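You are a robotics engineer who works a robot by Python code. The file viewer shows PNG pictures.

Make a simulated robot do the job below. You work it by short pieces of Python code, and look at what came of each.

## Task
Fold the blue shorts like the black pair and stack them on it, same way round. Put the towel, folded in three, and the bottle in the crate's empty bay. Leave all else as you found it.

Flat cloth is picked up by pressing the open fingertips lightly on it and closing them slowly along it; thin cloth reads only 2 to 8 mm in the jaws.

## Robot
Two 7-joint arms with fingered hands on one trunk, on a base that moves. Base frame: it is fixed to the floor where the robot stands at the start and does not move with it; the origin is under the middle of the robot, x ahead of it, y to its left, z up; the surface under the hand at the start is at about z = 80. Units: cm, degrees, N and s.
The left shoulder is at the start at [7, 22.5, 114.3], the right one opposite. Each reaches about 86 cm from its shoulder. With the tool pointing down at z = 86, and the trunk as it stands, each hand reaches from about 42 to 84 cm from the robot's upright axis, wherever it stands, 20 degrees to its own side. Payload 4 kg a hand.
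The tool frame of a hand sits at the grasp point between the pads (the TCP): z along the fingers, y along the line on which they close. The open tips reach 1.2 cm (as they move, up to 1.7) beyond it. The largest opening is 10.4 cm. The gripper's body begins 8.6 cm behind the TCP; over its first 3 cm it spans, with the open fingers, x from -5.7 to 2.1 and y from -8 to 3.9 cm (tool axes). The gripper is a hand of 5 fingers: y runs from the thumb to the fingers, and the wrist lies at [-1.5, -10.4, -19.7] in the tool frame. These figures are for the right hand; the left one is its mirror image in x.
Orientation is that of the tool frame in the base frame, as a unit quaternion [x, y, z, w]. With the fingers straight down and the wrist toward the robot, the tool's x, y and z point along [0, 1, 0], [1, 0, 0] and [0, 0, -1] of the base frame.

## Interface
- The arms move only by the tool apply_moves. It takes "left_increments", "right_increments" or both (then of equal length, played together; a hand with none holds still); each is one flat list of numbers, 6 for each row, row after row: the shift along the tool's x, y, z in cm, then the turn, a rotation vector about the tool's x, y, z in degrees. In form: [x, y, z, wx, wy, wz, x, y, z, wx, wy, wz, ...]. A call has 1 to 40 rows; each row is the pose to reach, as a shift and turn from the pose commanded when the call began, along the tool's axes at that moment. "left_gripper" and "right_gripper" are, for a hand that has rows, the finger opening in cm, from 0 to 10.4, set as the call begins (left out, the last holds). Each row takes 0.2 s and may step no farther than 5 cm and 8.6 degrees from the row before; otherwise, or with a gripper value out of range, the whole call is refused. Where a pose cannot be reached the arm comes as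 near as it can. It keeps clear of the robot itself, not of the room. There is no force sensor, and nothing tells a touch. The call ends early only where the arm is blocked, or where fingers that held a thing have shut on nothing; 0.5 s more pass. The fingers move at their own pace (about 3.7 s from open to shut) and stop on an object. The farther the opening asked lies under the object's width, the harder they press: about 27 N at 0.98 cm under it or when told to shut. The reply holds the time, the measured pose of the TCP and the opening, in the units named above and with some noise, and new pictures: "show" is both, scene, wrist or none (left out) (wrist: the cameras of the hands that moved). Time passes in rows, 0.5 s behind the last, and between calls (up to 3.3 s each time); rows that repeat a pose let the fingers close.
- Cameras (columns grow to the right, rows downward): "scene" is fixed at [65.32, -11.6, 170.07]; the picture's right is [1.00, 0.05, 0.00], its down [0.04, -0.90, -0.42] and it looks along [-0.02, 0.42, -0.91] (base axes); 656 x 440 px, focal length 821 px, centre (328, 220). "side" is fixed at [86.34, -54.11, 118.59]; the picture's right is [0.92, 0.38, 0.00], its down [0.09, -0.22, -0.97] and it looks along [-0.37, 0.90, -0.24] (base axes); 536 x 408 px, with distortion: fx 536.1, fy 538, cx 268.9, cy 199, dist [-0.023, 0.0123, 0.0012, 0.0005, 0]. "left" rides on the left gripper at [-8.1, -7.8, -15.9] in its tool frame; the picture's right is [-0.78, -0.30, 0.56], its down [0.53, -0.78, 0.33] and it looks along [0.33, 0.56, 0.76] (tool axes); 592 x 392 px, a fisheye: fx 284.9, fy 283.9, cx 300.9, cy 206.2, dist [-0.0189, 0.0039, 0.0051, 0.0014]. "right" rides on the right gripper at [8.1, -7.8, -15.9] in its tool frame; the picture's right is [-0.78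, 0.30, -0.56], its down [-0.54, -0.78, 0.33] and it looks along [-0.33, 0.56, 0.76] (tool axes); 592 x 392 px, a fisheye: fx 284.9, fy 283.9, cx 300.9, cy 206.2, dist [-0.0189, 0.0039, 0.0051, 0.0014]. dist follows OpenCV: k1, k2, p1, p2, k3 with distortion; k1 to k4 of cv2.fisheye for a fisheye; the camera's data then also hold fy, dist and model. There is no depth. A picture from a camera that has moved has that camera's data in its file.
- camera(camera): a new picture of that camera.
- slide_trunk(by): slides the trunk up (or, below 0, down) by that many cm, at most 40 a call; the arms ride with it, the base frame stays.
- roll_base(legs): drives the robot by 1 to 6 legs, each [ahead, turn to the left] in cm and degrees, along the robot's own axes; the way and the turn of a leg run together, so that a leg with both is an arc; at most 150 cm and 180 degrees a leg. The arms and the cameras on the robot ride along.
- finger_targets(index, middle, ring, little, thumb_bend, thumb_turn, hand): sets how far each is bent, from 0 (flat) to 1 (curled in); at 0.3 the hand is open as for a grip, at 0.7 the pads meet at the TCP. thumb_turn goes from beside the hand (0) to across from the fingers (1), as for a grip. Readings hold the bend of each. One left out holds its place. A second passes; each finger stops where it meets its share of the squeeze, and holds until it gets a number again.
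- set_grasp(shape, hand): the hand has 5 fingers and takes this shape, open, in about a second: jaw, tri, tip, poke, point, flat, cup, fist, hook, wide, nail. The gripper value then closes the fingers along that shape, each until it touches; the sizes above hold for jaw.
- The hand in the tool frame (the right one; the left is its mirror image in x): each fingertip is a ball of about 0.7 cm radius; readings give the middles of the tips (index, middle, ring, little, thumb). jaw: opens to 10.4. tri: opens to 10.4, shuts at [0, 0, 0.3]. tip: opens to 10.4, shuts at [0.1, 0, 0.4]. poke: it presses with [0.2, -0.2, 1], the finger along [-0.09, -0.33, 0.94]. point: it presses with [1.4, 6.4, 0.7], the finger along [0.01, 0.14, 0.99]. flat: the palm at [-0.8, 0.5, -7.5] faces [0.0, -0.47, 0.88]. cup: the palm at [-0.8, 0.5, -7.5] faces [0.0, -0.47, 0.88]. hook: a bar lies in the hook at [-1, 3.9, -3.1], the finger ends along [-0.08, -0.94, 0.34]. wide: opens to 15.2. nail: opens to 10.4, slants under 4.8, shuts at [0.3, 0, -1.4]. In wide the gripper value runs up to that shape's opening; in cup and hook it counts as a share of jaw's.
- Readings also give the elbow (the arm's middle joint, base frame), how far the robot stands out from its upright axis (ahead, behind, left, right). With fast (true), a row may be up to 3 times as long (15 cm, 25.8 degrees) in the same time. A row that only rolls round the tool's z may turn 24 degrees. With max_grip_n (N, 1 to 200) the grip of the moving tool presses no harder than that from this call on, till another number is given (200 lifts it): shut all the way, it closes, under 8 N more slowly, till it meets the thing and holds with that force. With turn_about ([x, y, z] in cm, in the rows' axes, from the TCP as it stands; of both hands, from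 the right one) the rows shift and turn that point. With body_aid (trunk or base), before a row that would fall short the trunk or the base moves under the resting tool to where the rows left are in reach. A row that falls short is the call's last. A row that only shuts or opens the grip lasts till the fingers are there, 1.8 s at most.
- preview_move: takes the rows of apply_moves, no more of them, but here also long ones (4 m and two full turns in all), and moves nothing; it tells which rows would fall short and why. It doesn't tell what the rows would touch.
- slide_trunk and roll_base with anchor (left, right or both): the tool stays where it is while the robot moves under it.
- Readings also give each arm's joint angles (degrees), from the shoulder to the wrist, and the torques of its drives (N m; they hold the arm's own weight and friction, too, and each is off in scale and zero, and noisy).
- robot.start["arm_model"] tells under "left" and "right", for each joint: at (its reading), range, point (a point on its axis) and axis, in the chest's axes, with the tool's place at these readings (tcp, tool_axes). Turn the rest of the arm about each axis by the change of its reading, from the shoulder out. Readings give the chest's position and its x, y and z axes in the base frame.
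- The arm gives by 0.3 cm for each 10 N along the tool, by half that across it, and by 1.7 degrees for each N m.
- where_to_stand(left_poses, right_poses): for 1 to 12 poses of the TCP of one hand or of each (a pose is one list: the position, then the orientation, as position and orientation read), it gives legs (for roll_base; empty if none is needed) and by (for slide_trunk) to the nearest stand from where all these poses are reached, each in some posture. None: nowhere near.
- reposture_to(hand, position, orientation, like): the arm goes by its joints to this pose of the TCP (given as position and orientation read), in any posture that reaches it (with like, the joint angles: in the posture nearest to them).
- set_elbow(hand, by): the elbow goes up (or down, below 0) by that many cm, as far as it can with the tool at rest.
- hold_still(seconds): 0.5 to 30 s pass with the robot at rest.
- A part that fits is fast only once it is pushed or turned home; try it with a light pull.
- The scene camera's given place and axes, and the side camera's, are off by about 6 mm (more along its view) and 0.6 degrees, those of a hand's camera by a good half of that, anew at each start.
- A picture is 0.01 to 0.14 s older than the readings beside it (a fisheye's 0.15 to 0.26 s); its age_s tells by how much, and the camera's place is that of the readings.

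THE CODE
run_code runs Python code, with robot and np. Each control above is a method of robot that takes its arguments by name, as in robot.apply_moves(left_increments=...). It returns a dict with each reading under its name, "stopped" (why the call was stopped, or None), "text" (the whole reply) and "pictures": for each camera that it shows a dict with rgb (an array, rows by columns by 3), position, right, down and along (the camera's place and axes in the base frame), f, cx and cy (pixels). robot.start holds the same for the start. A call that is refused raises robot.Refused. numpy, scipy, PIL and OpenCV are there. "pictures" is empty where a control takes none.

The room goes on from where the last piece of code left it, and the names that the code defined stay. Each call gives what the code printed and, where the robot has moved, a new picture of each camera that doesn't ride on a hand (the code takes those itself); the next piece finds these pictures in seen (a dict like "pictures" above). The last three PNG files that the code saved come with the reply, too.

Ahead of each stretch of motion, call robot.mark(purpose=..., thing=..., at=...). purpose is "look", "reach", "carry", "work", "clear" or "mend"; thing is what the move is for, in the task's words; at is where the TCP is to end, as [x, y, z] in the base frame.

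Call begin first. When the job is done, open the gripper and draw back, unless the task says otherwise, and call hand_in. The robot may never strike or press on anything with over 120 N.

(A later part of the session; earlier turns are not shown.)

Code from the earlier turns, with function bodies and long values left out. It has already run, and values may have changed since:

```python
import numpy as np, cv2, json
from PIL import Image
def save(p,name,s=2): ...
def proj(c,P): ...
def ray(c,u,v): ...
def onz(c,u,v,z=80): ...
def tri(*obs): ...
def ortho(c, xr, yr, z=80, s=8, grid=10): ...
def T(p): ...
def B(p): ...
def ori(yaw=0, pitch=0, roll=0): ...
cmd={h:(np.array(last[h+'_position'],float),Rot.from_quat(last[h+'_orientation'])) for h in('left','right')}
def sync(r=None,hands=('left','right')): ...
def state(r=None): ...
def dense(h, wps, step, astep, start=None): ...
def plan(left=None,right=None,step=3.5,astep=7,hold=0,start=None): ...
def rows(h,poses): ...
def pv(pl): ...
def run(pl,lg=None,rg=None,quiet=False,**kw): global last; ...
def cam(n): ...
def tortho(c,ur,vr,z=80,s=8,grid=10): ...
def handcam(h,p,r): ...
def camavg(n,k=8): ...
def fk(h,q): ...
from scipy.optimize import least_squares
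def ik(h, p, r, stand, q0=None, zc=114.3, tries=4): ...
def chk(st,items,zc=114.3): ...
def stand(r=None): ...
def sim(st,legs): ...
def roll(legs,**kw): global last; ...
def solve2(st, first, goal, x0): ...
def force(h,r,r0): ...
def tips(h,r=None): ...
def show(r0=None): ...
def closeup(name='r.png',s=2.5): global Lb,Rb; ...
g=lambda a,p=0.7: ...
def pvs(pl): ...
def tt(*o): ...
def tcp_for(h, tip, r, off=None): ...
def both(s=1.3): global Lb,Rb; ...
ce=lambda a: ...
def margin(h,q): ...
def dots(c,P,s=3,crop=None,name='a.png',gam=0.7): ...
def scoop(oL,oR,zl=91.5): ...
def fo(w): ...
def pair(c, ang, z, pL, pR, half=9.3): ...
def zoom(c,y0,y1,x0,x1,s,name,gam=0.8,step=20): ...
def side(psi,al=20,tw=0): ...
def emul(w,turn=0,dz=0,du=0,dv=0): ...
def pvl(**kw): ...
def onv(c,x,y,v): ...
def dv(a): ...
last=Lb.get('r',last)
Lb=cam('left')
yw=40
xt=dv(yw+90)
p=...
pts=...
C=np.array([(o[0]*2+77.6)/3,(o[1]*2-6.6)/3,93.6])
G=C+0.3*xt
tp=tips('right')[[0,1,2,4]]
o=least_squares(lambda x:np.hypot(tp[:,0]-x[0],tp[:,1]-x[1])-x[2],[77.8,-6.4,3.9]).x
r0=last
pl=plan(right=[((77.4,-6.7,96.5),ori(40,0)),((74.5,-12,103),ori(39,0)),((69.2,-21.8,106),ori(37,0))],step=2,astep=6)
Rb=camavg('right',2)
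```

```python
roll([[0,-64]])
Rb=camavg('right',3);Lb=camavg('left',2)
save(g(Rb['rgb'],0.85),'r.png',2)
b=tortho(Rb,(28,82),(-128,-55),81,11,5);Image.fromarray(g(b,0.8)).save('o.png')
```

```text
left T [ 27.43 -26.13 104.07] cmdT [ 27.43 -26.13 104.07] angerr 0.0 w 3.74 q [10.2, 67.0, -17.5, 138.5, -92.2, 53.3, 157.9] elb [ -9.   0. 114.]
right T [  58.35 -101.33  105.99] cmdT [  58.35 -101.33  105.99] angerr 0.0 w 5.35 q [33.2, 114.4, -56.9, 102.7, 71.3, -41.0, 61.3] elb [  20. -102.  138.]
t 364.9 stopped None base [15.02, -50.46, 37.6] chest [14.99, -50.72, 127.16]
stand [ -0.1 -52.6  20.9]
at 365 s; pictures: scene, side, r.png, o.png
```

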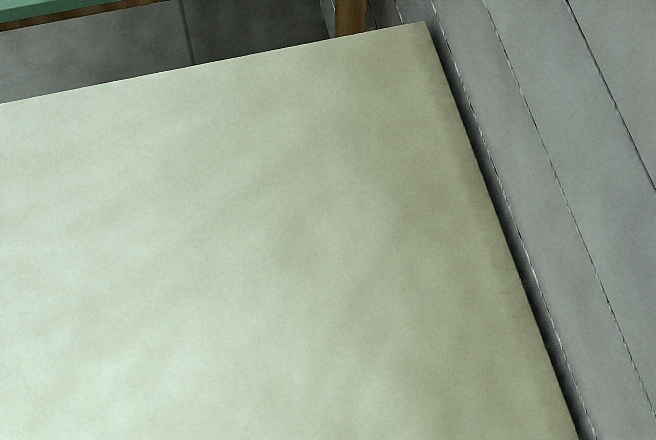

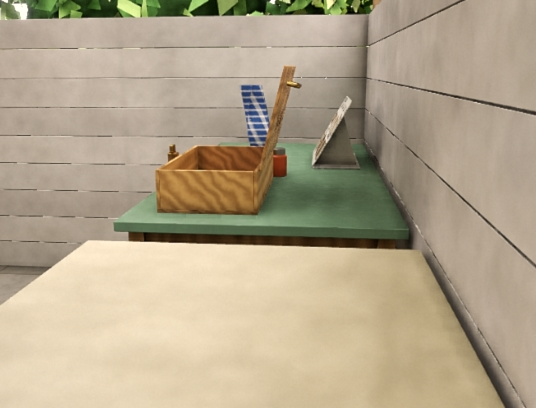

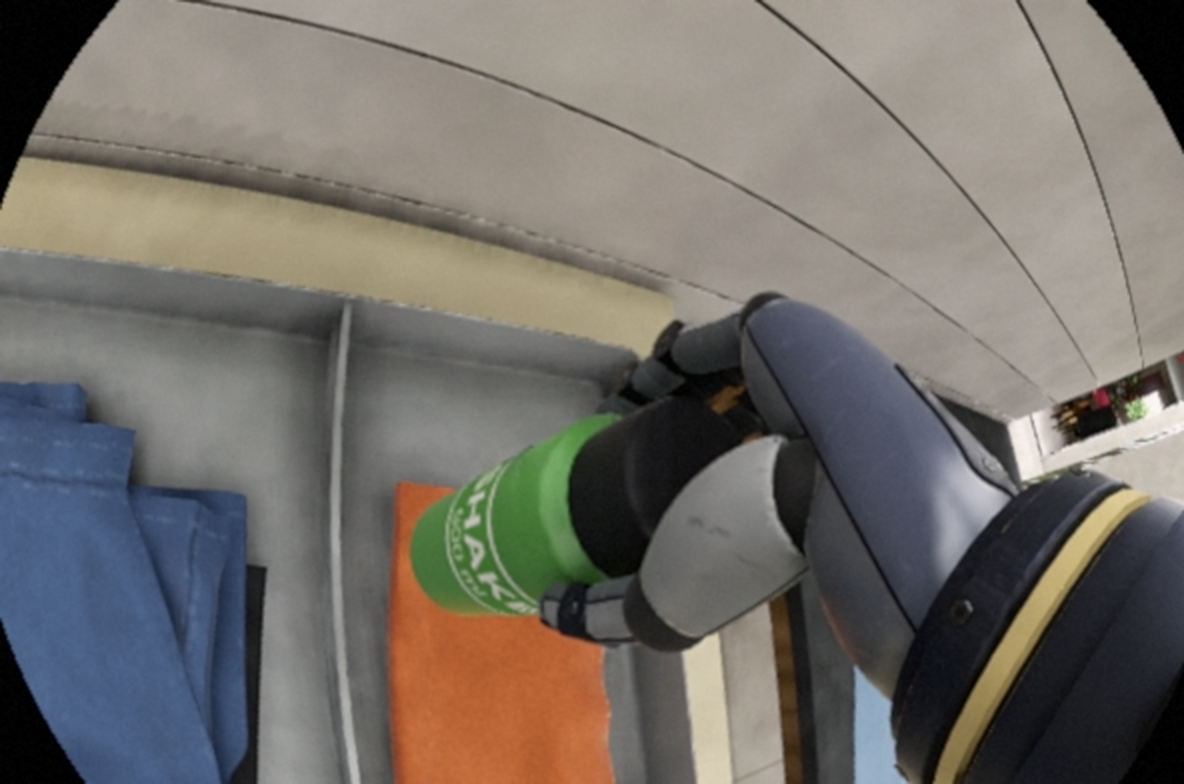

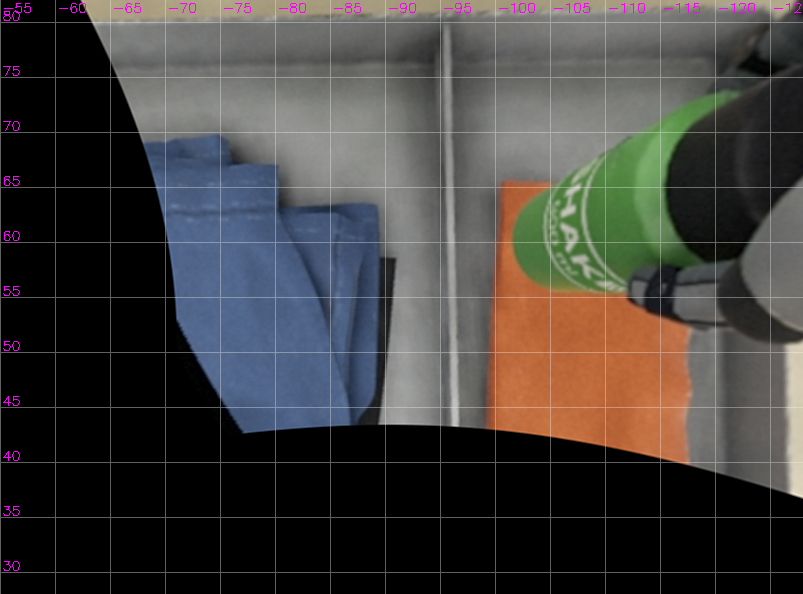

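```python
c=cam('right');p=c['position']-cmd['right'][1].apply([8.1,-7.8,-15.9]);print(T(p).round(2),T(cmd['right'][0]).round(2));cmd['right']=(p,cmd['right'][1])
show()
pl=plan(right=[((68.5,-106.2,104.5),ori(-26,0)),((70.9,-107.3,101),ori(-26,0)),((70.9,-107.3,95.2),ori(-26,0))],step=1.8,astep=6)
p=pvs(pl);print(p)
if 'every row' in p:
    run(pl);show()
    Rb=camavg('right',3);save(g(Rb['rgb'],0.85),'r.png',2)
```

```text
[  58.33 -101.28  105.94] [  58.35 -101.33  105.99]
left tips [[28.74, -28.54, 104.35], [29.96, -27.4, 104.43], [31.18, -26.14, 104.84], [32.22, -25.14, 106.05], [25.8, -24.24, 103.12]] bend [0.56, 0.56, 0.56, 0.56, 0.56, 1.0] F 
right tips [[61.69, -102.34, 105.62], [61.12, -103.88, 105.58], [59.77, -105.14, 105.95], [59.16, -106.52, 107.18], [54.83, -99.6, 105.71]] bend [0.49, 0.48, 0.53, 0.53, 0.51, 1.0] F 
every row is in reach
left T [ 27.41 -26.13 104.09] cmdT [ 27.43 -26.13 104.07] angerr 0.0 w 3.74 q [10.2, 67.0, -17.5, 138.5, -92.2, 53.3, 157.9] elb [ -9.   0. 114.]
right T [  70.75 -107.35   95.48] cmdT [  70.9 -107.3   95.2] angerr 0.2 w 5.32 q [31.3, 79.3, -39.8, 57.7, 68.5, -44.6, 29.9] elb [  31. -100.  122.]
t 368.9 stopped None base [15.02, -50.46, 37.6] chest [14.95, -50.73, 127.16]
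left tips [[28.72, -28.54, 104.37], [29.94, -27.39, 104.45], [31.16, -26.13, 104.86], [32.2, -25.13, 106.07], [25.78, -24.23, 103.14]] bend [0.56, 0.56, 0.56, 0.56, 0.56, 1.0] F 
right tips [[74.1, -108.29, 95.1], [73.56, -109.84, 95.06], [72.14, -111.08, 95.54], [71.66, -112.52, 96.68], [67.15, -105.57, 95.14]] bend [0.5, 0.48, 0.53, 0.53, 0.5, 1.0] F
at 369 s; pictures: scene, side, r.png
```

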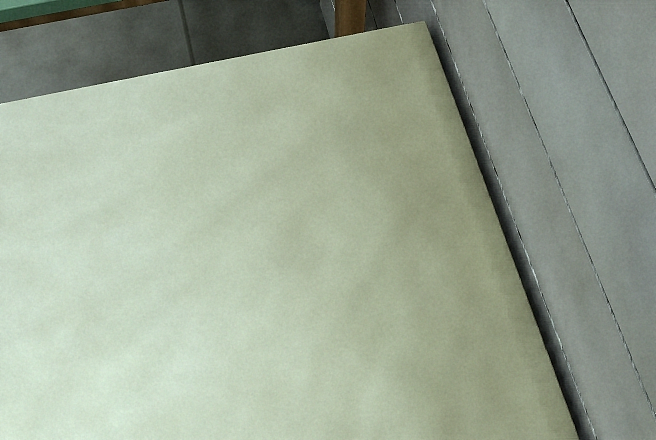

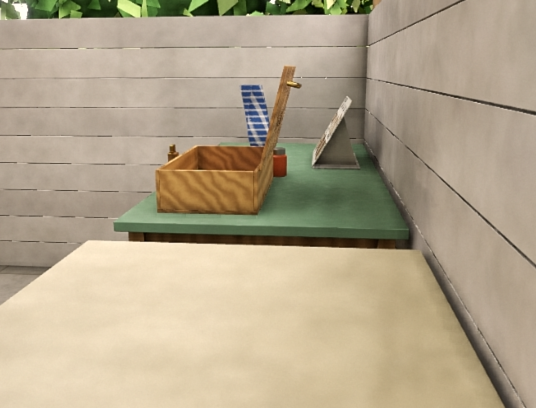

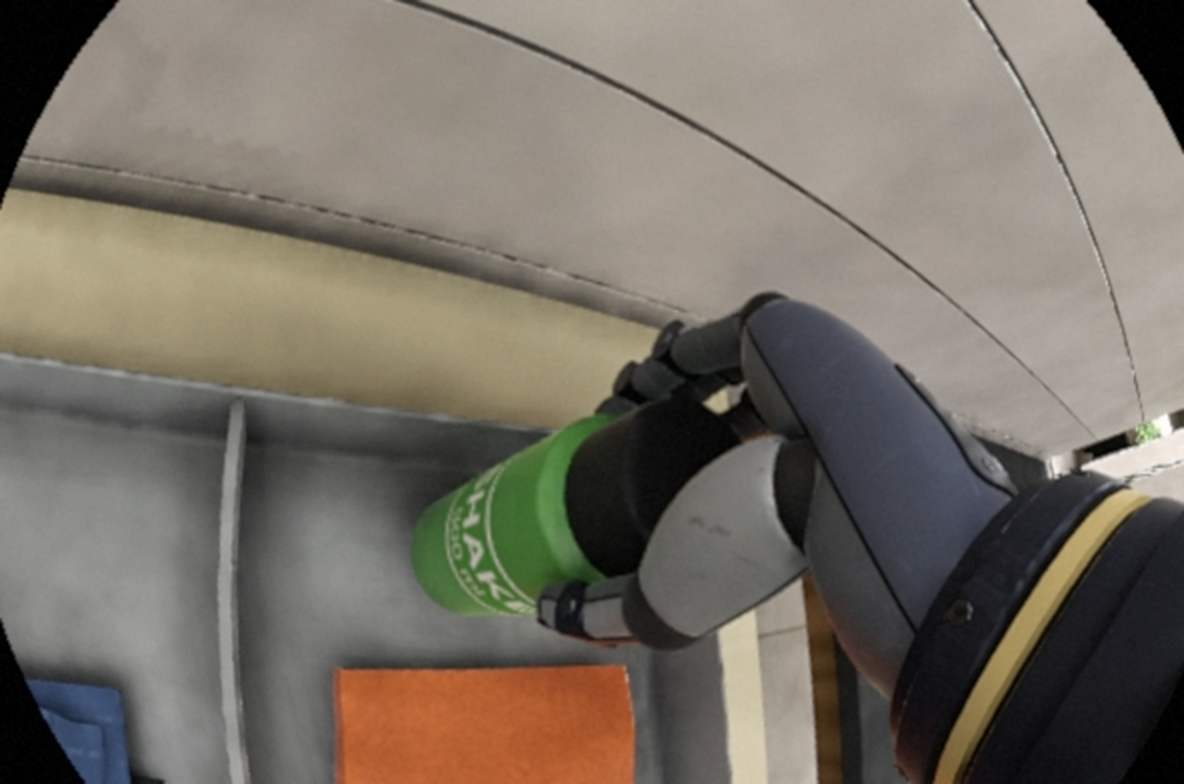

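```python
r0=last
pl=plan(right=[((70.9,-107.3,93.95),ori(-26,0))],step=0.4,astep=6)
run(pl);show(r0)
Rb2=camavg('right',3);save(np.hstack([g(Rb['rgb'],0.8)[170:340,180:400],g(Rb2['rgb'],0.8)[170:340,180:400]]),'r.png',3.4)
```

```text
left T [ 27.42 -26.12 104.08] cmdT [ 27.43 -26.13 104.07] angerr 0.0 w 3.74 q [10.2, 67.0, -17.5, 138.5, -92.2, 53.3, 157.9] elb [ -9.   0. 114.]
right T [  70.74 -107.34   94.17] cmdT [  70.9  -107.3    93.95] angerr 0.3 w 5.39 q [30.6, 78.2, -40.0, 56.5, 68.3, -43.2, 29.8] elb [ 31. -99. 121.]
t 369.9 stopped None base [15.02, -50.46, 37.6] chest [14.97, -50.72, 127.17]
left tips [[28.73, -28.53, 104.36], [29.95, -27.39, 104.44], [31.17, -26.13, 104.85], [32.21, -25.13, 106.06], [25.79, -24.23, 103.13]] bend [0.56, 0.56, 0.56, 0.56, 0.56, 1.0] F [-0.1  0.5  0.5]
right tips [[74.09, -108.28, 93.79], [73.56, -109.83, 93.75], [72.14, -111.07, 94.23], [71.66, -112.51, 95.37], [67.14, -105.57, 93.83]] bend [0.5, 0.48, 0.53, 0.53, 0.5, 1.0] F [ 0.7 -0.1  0.5]
at 370 s; pictures: scene, side, r.png
```

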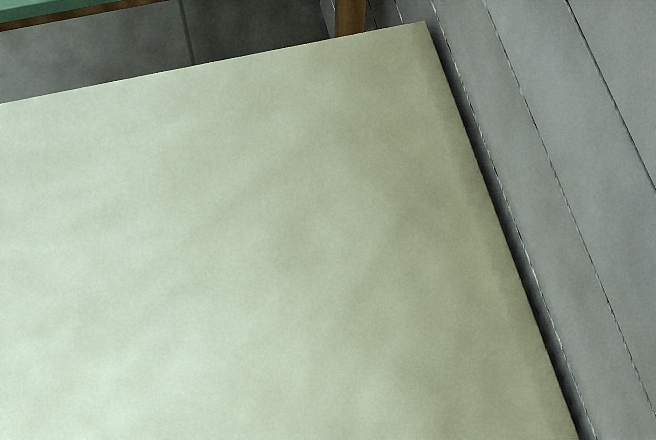

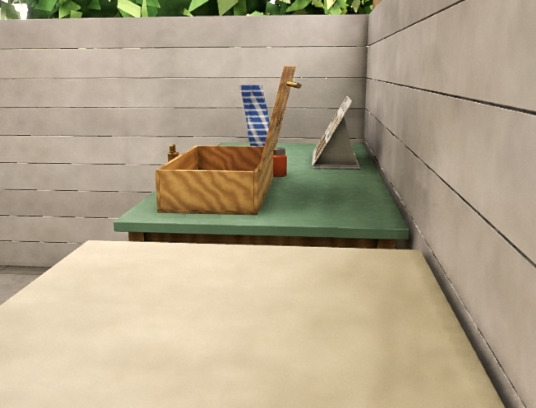

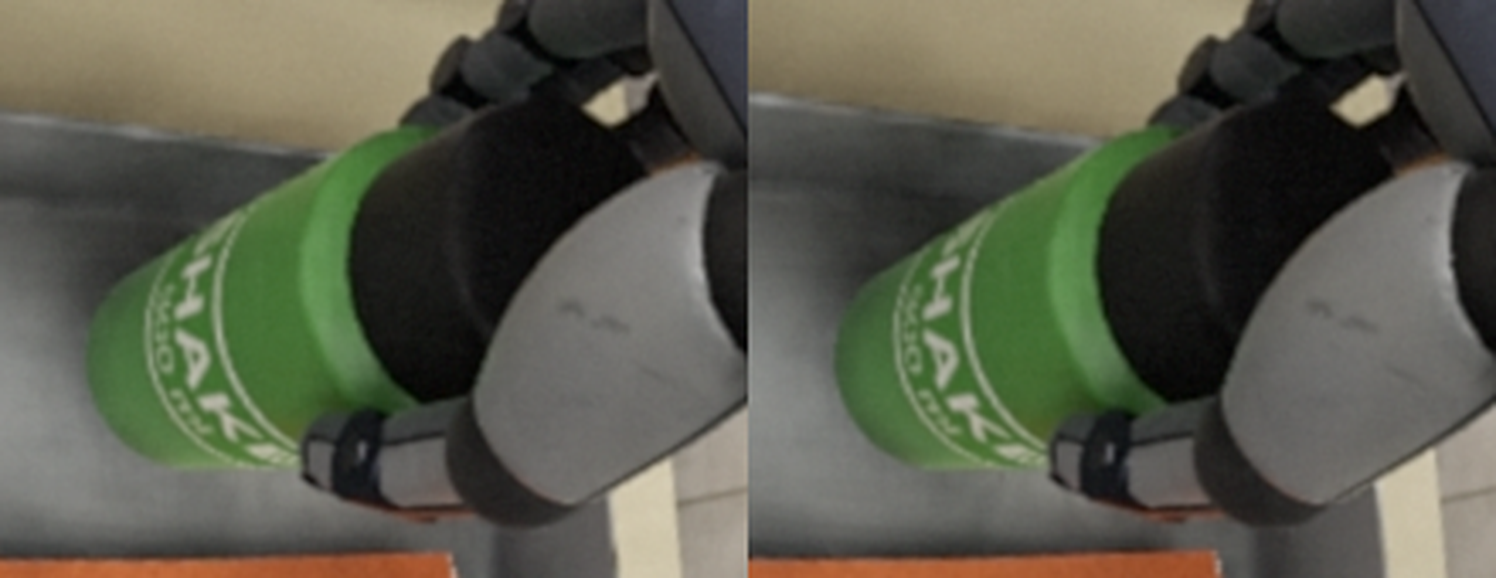

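```python
pl=plan(right=[((70.9,-107.3,93.55),ori(-26,0))],step=0.21,astep=6)
run(pl);show(r0)
```

```text
left T [ 27.37 -26.08 104.08] cmdT [ 27.43 -26.13 104.07] angerr 0.1 w 3.74 q [10.2, 67.0, -17.5, 138.5, -92.2, 53.3, 157.8] elb [ -9.   0. 114.]
right T [  70.78 -107.35   94.13] cmdT [  70.9  -107.3    93.55] angerr 0.3 w 5.32 q [30.7, 77.9, -40.0, 56.2, 68.1, -43.0, 29.8] elb [ 31. -99. 121.]
t 370.5 stopped None base [15.02, -50.46, 37.6] chest [14.9, -50.68, 127.17]
left tips [[28.68, -28.48, 104.37], [29.9, -27.34, 104.45], [31.12, -26.08, 104.85], [32.16, -25.08, 106.06], [25.74, -24.18, 103.13]] bend [0.56, 0.56, 0.56, 0.56, 0.56, 1.0] F [-0.3  0.3  0.7]
right tips [[74.13, -108.29, 93.76], [73.6, -109.84, 93.72], [72.18, -111.08, 94.2], [71.69, -112.52, 95.34], [67.19, -105.57, 93.78]] bend [0.5, 0.48, 0.53, 0.53, 0.5, 1.0] F [-1.9  1.4  7.3]
at 371 s; pictures: scene, side
```

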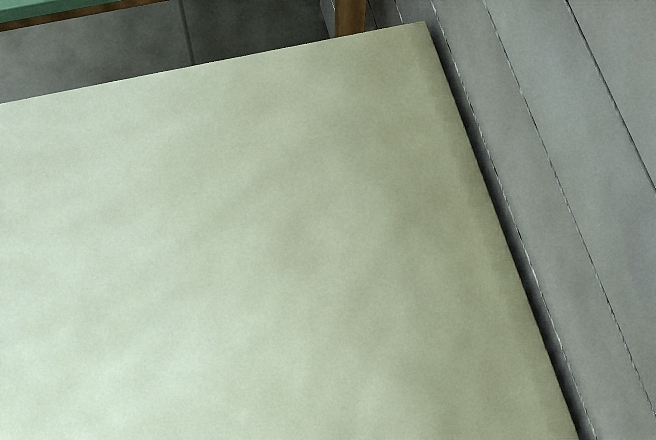

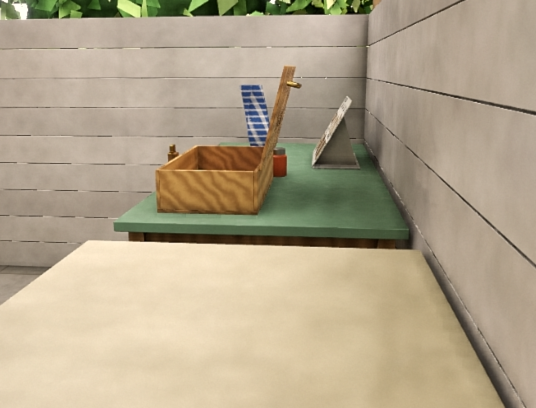

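```python
robot.mark(purpose='clear',thing='bottle',at=B((34,-84,111)).tolist())
run({'right':[cmd['right']]},rg=9.8,quiet=True);show()
pl=plan(right=[((70.7,-107.5,101),ori(-26,0)),((68,-106,106),ori(-25,0)),((50,-95,110),ori(-15,0)),((34,-84,111),ori(-5,0))],step=3,astep=6)
p=pvs(pl);print(p)
if 'every row' in p and last['right_gripper_width']>8.5:
    run(pl,rg=9.8)
    Rb=camavg('right',4);Lb=camavg('left',3);save(g(Rb['rgb'],0.85),'r.png',2.3);save(g(Lb['rgb'],0.85),'l.png',2)
    b=tortho(Rb,(28,82),(-128,-52),82.5,12,5);Image.fromarray(g(b,0.8)).save('o.png')
```

```text
left tips [[28.66, -28.48, 104.37], [29.88, -27.34, 104.45], [31.1, -26.07, 104.85], [32.14, -25.07, 106.06], [25.72, -24.18, 103.13]] bend [0.56, 0.56, 0.56, 0.56, 0.56, 1.0] F 
right tips [[76.11, -109.23, 93.36], [75.43, -110.76, 93.36], [74.77, -112.37, 93.73], [73.49, -113.44, 95.37], [65.69, -104.86, 93.58]] bend [0.32, 0.32, 0.32, 0.36, 0.33, 0.97] F 
right hand would fall short: row 18, 19, 20 (row 18: joint 4 at its end (1 is at the shoulder); short by 2.8 cm and 1.0 degrees; the last pose is in reach with the trunk moved by -15.0 cm; with body_aid the robot looks for a place from which the rows are in reach)
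at 373 s; pictures: scene, side
```

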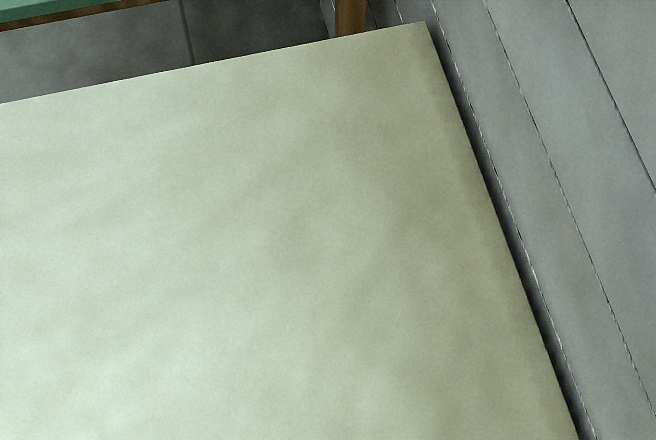

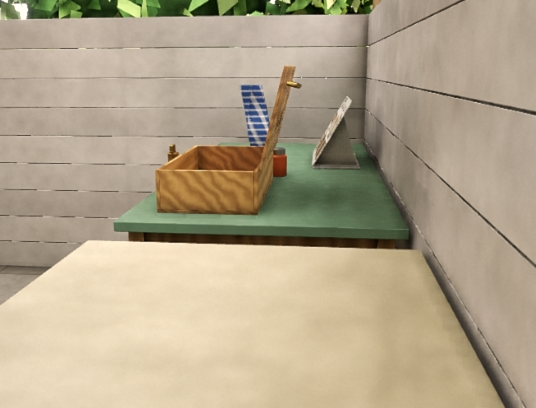

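```python
robot.mark(purpose='clear',thing='bottle',at=B((42,-90,110)).tolist())
pl=plan(right=[((70.7,-107.5,101),ori(-26,0)),((68,-106,106),ori(-25,0)),((54,-97,109),ori(-15,-8)),((42,-90,110),ori(0,-18))],step=3,astep=6)
p=pvs(pl);print(p)
if 'every row' in p and last['right_gripper_width']>8.5:
    run(pl,rg=9.8)
    Rb=camavg('right',4);Lb=camavg('left',3);save(g(Rb['rgb'],0.85),'r.png',2.3);save(g(Lb['rgb'],0.85),'l.png',2)
    b=tortho(Rb,(28,82),(-128,-52),82.5,12,5);Image.fromarray(g(b,0.8)).save('o.png')
```

```text
every row is in reach
left T [ 27.39 -26.07 104.08] cmdT [ 27.43 -26.13 104.07] angerr 0.1 w 3.74 q [10.3, 67.0, -17.5, 138.5, -92.2, 53.4, 157.9] elb [ -9.   0. 114.]
right T [ 41.86 -90.07 110.11] cmdT [ 42. -90. 110.] angerr 0.1 w 9.69 q [44.4, 132.9, -59.1, 128.2, 102.2, -50.6, 24.9] elb [  10. -100.  143.]
t 376.3 stopped None base [15.02, -50.46, 37.6] chest [14.93, -50.68, 127.1]
at 376 s; pictures: scene, side, r.png, l.png, o.png
```

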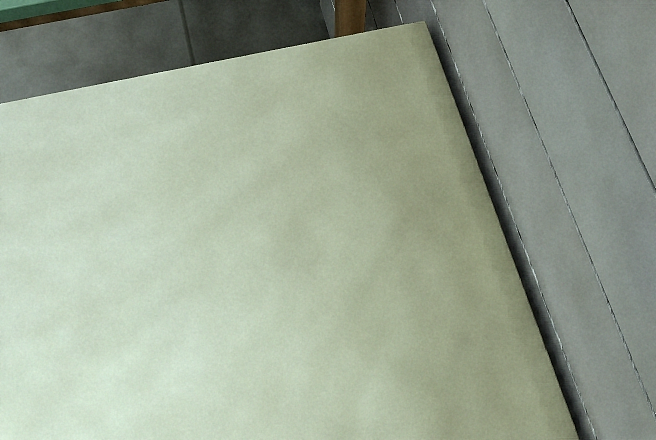

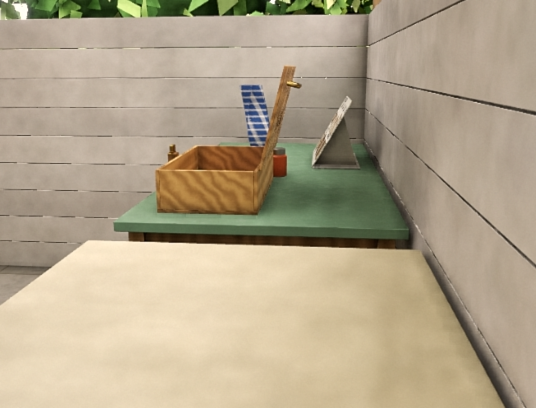

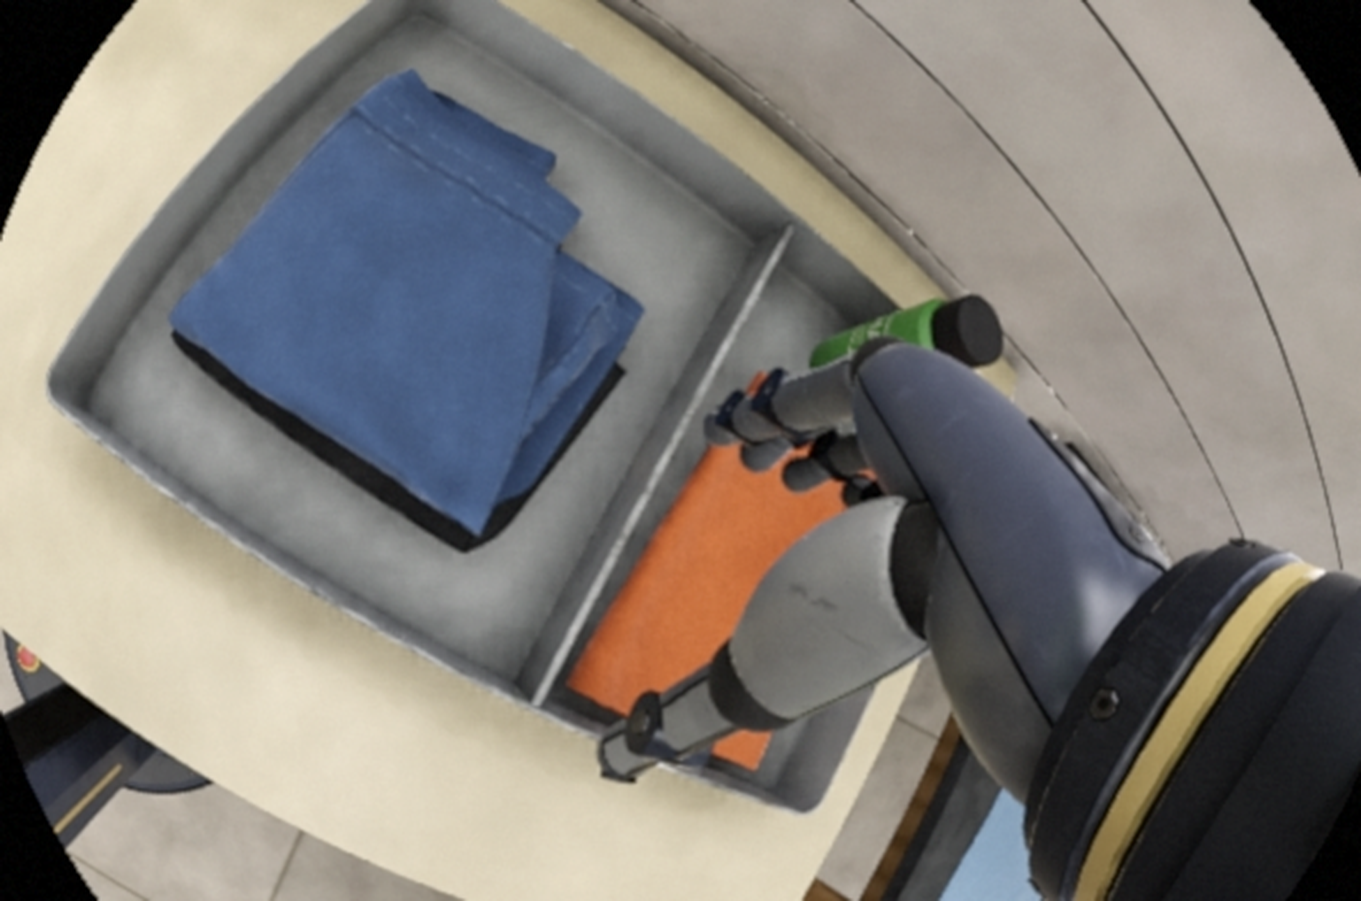

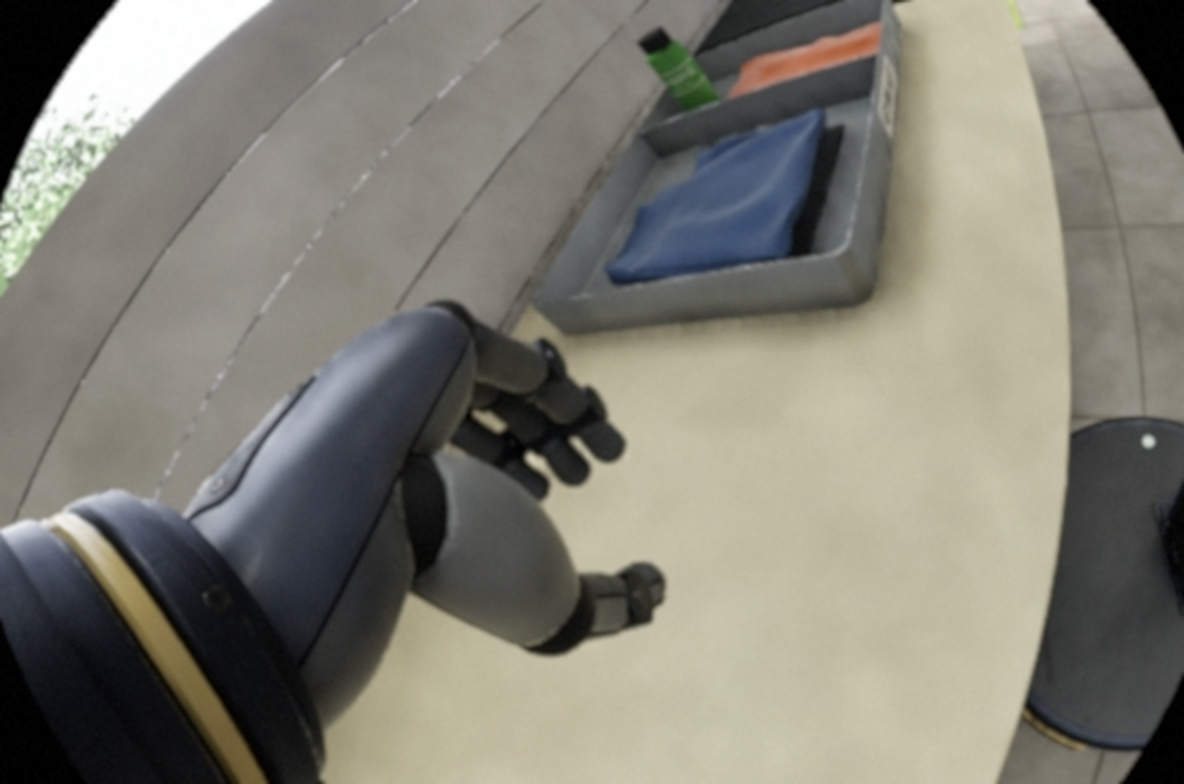

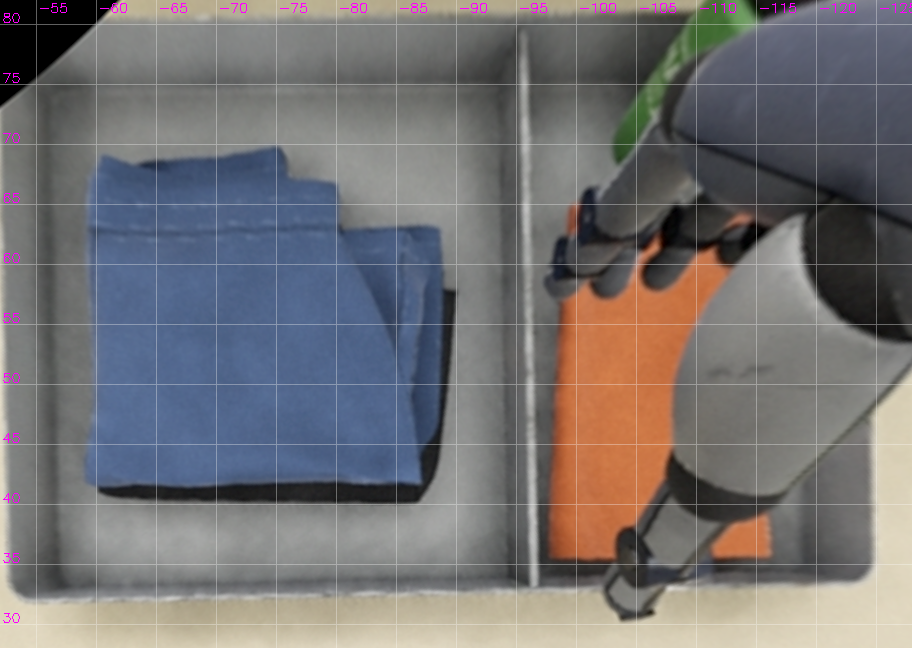

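```python
Rb=camavg('right',4);Lb=camavg('left',6)
print('cap top',tt((Rb,983/2.3,331/2.3),(Lb,652/2,36/2)))
th=np.radians(np.arange(0,360,30))
P=[(70.4+3.3*np.cos(a),-107.9+3.3*np.sin(a),80.5) for a in th]+[(70.4+2.75*np.cos(a),-107.9+2.75*np.sin(a),98.4) for a in th]
dots(Rb,P,6,(105,185,330,450),'r.png');dots(Lb,P,6,(0,90,300,460),'l.png')
```

```text
cap top (array([  70.2, -107.8,   98. ]), [0.72, 0.72])
at 376 s; pictures: r.png, l.png
```

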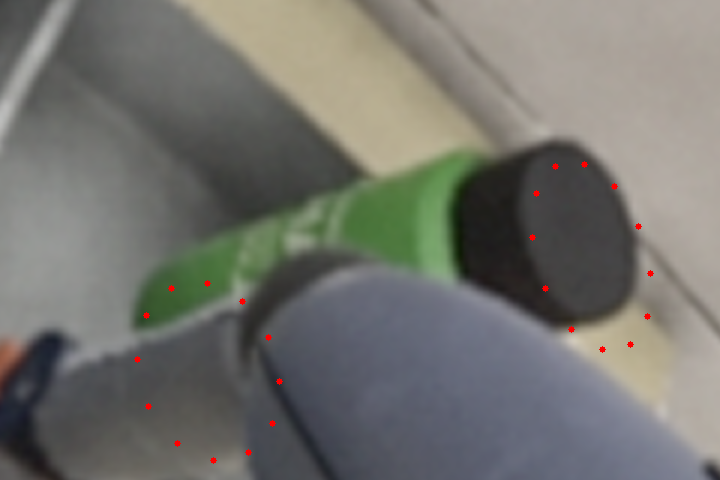

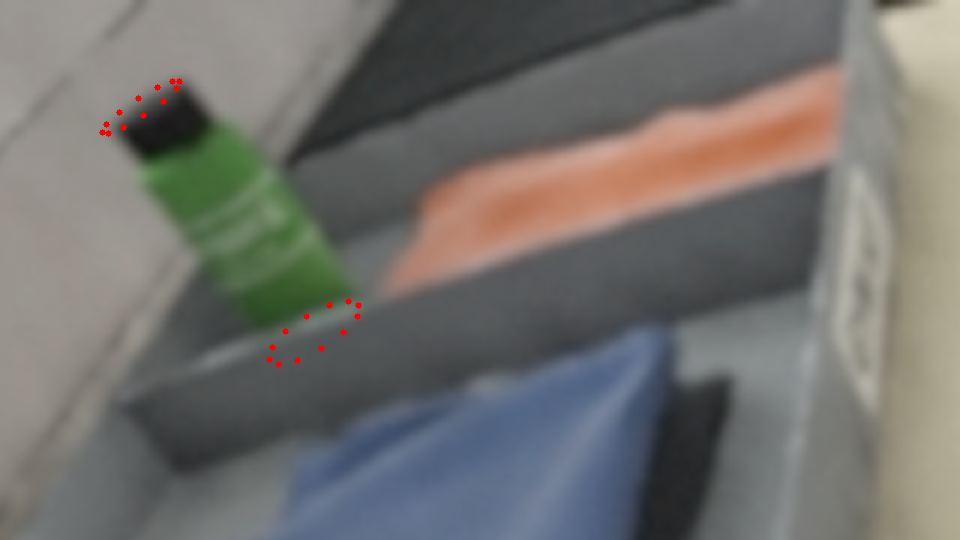

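```python
def onu(c,x,y,u):
    o=T(c['position']);d=T(ray(c,x,y));return (o+d*(u-o[0])/d[0]).round(1)
def px(X,Y): return (300+X/6-0.5-1.2,Y/6-0.5-1.0)
for q in ((385,290),(422,235),(418,205),(440,180)):
    print(q,onu(Lb,*px(*q),64.4))
for q in ((460,170),(560,150),(630,135),(670,112),(720,107),(830,66)):
    print(q,[onv(Lb,*px(*q),v).tolist() for v in (-112,-116)])
print(T(Lb['position']))
```

```text
(385, 290) [  64.4 -107.7   82.2]
(422, 235) [  64.4 -115.5   81.7]
(418, 205) [  64.4 -117.4   83.1]
(440, 180) [  64.4 -122.    82.5]
(460, 170) [[57.8, -112.0, 86.2], [59.8, -116.0, 84.8]]
(560, 150) [[51.5, -112.0, 85.3], [53.2, -116.0, 83.9]]
(630, 135) [[47.2, -112.0, 84.8], [48.8, -116.0, 83.4]]
(670, 112) [[44.4, -112.0, 85.4], [45.8, -116.0, 84.0]]
(720, 107) [[41.6, -112.0, 84.8], [42.9, -116.0, 83.4]]
(830, 66) [[34.8, -112.0, 85.3], [35.7, -116.0, 83.9]]
[ 13.61520232 -22.61637384 117.34      ]
at 376 s; pictures: none, as the robot has not moved
```

```python
robot.mark(purpose='clear',thing='hands',at=list(map(float,cmd['left'][0])))
run({'left':[cmd['left']]},lg=9.8)
Rb=camavg('right',2);save(g(Rb['rgb'],0.85),'r.png',1.6)
```

```text
left T [ 27.35 -26.06 104.09] cmdT [ 27.43 -26.13 104.07] angerr 0.1 w 9.55 q [10.3, 67.0, -17.5, 138.5, -92.2, 53.4, 157.9] elb [ -9.   0. 114.]
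right T [ 41.84 -90.04 110.14] cmdT [ 42. -90. 110.] angerr 0.1 w 9.69 q [44.4, 132.8, -59.1, 128.1, 102.2, -50.6, 24.9] elb [  10. -100.  143.]
t 377.3 stopped None base [15.02, -50.46, 37.6] chest [14.86, -50.67, 127.1]
at 377 s; pictures: scene, side, r.png
```

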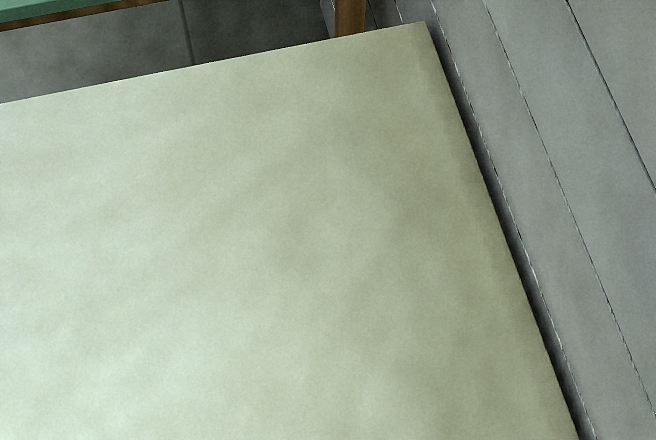

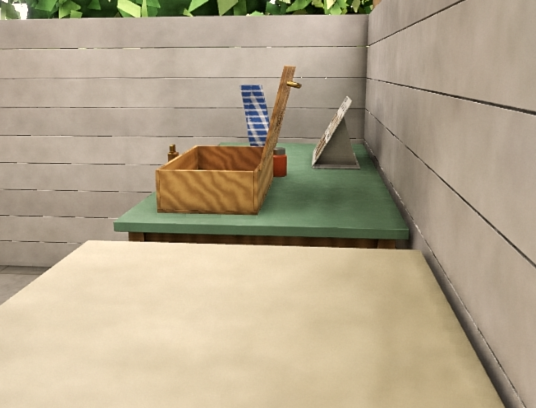

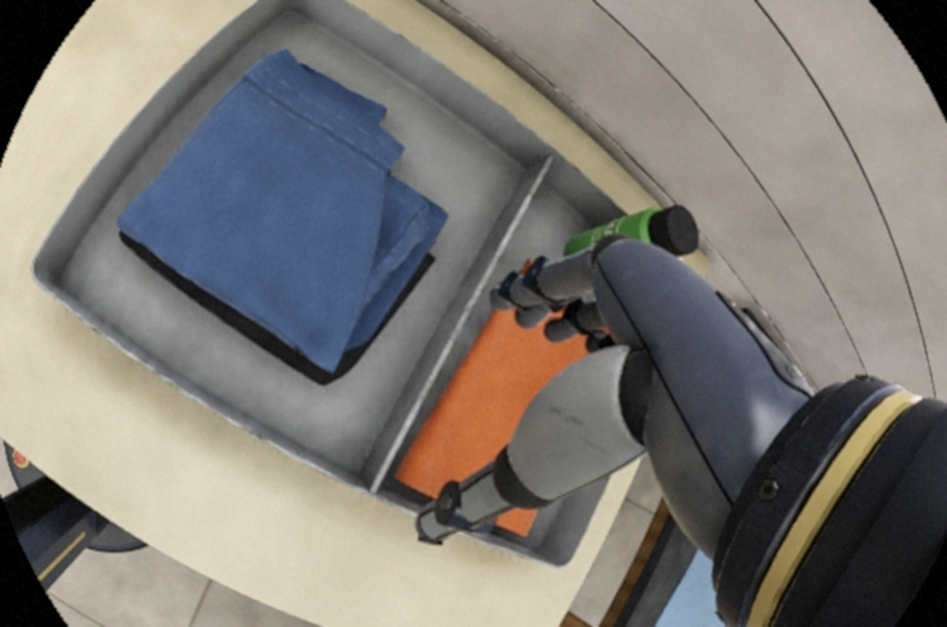

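Request:
hand_in()

```text
Handed in.
```

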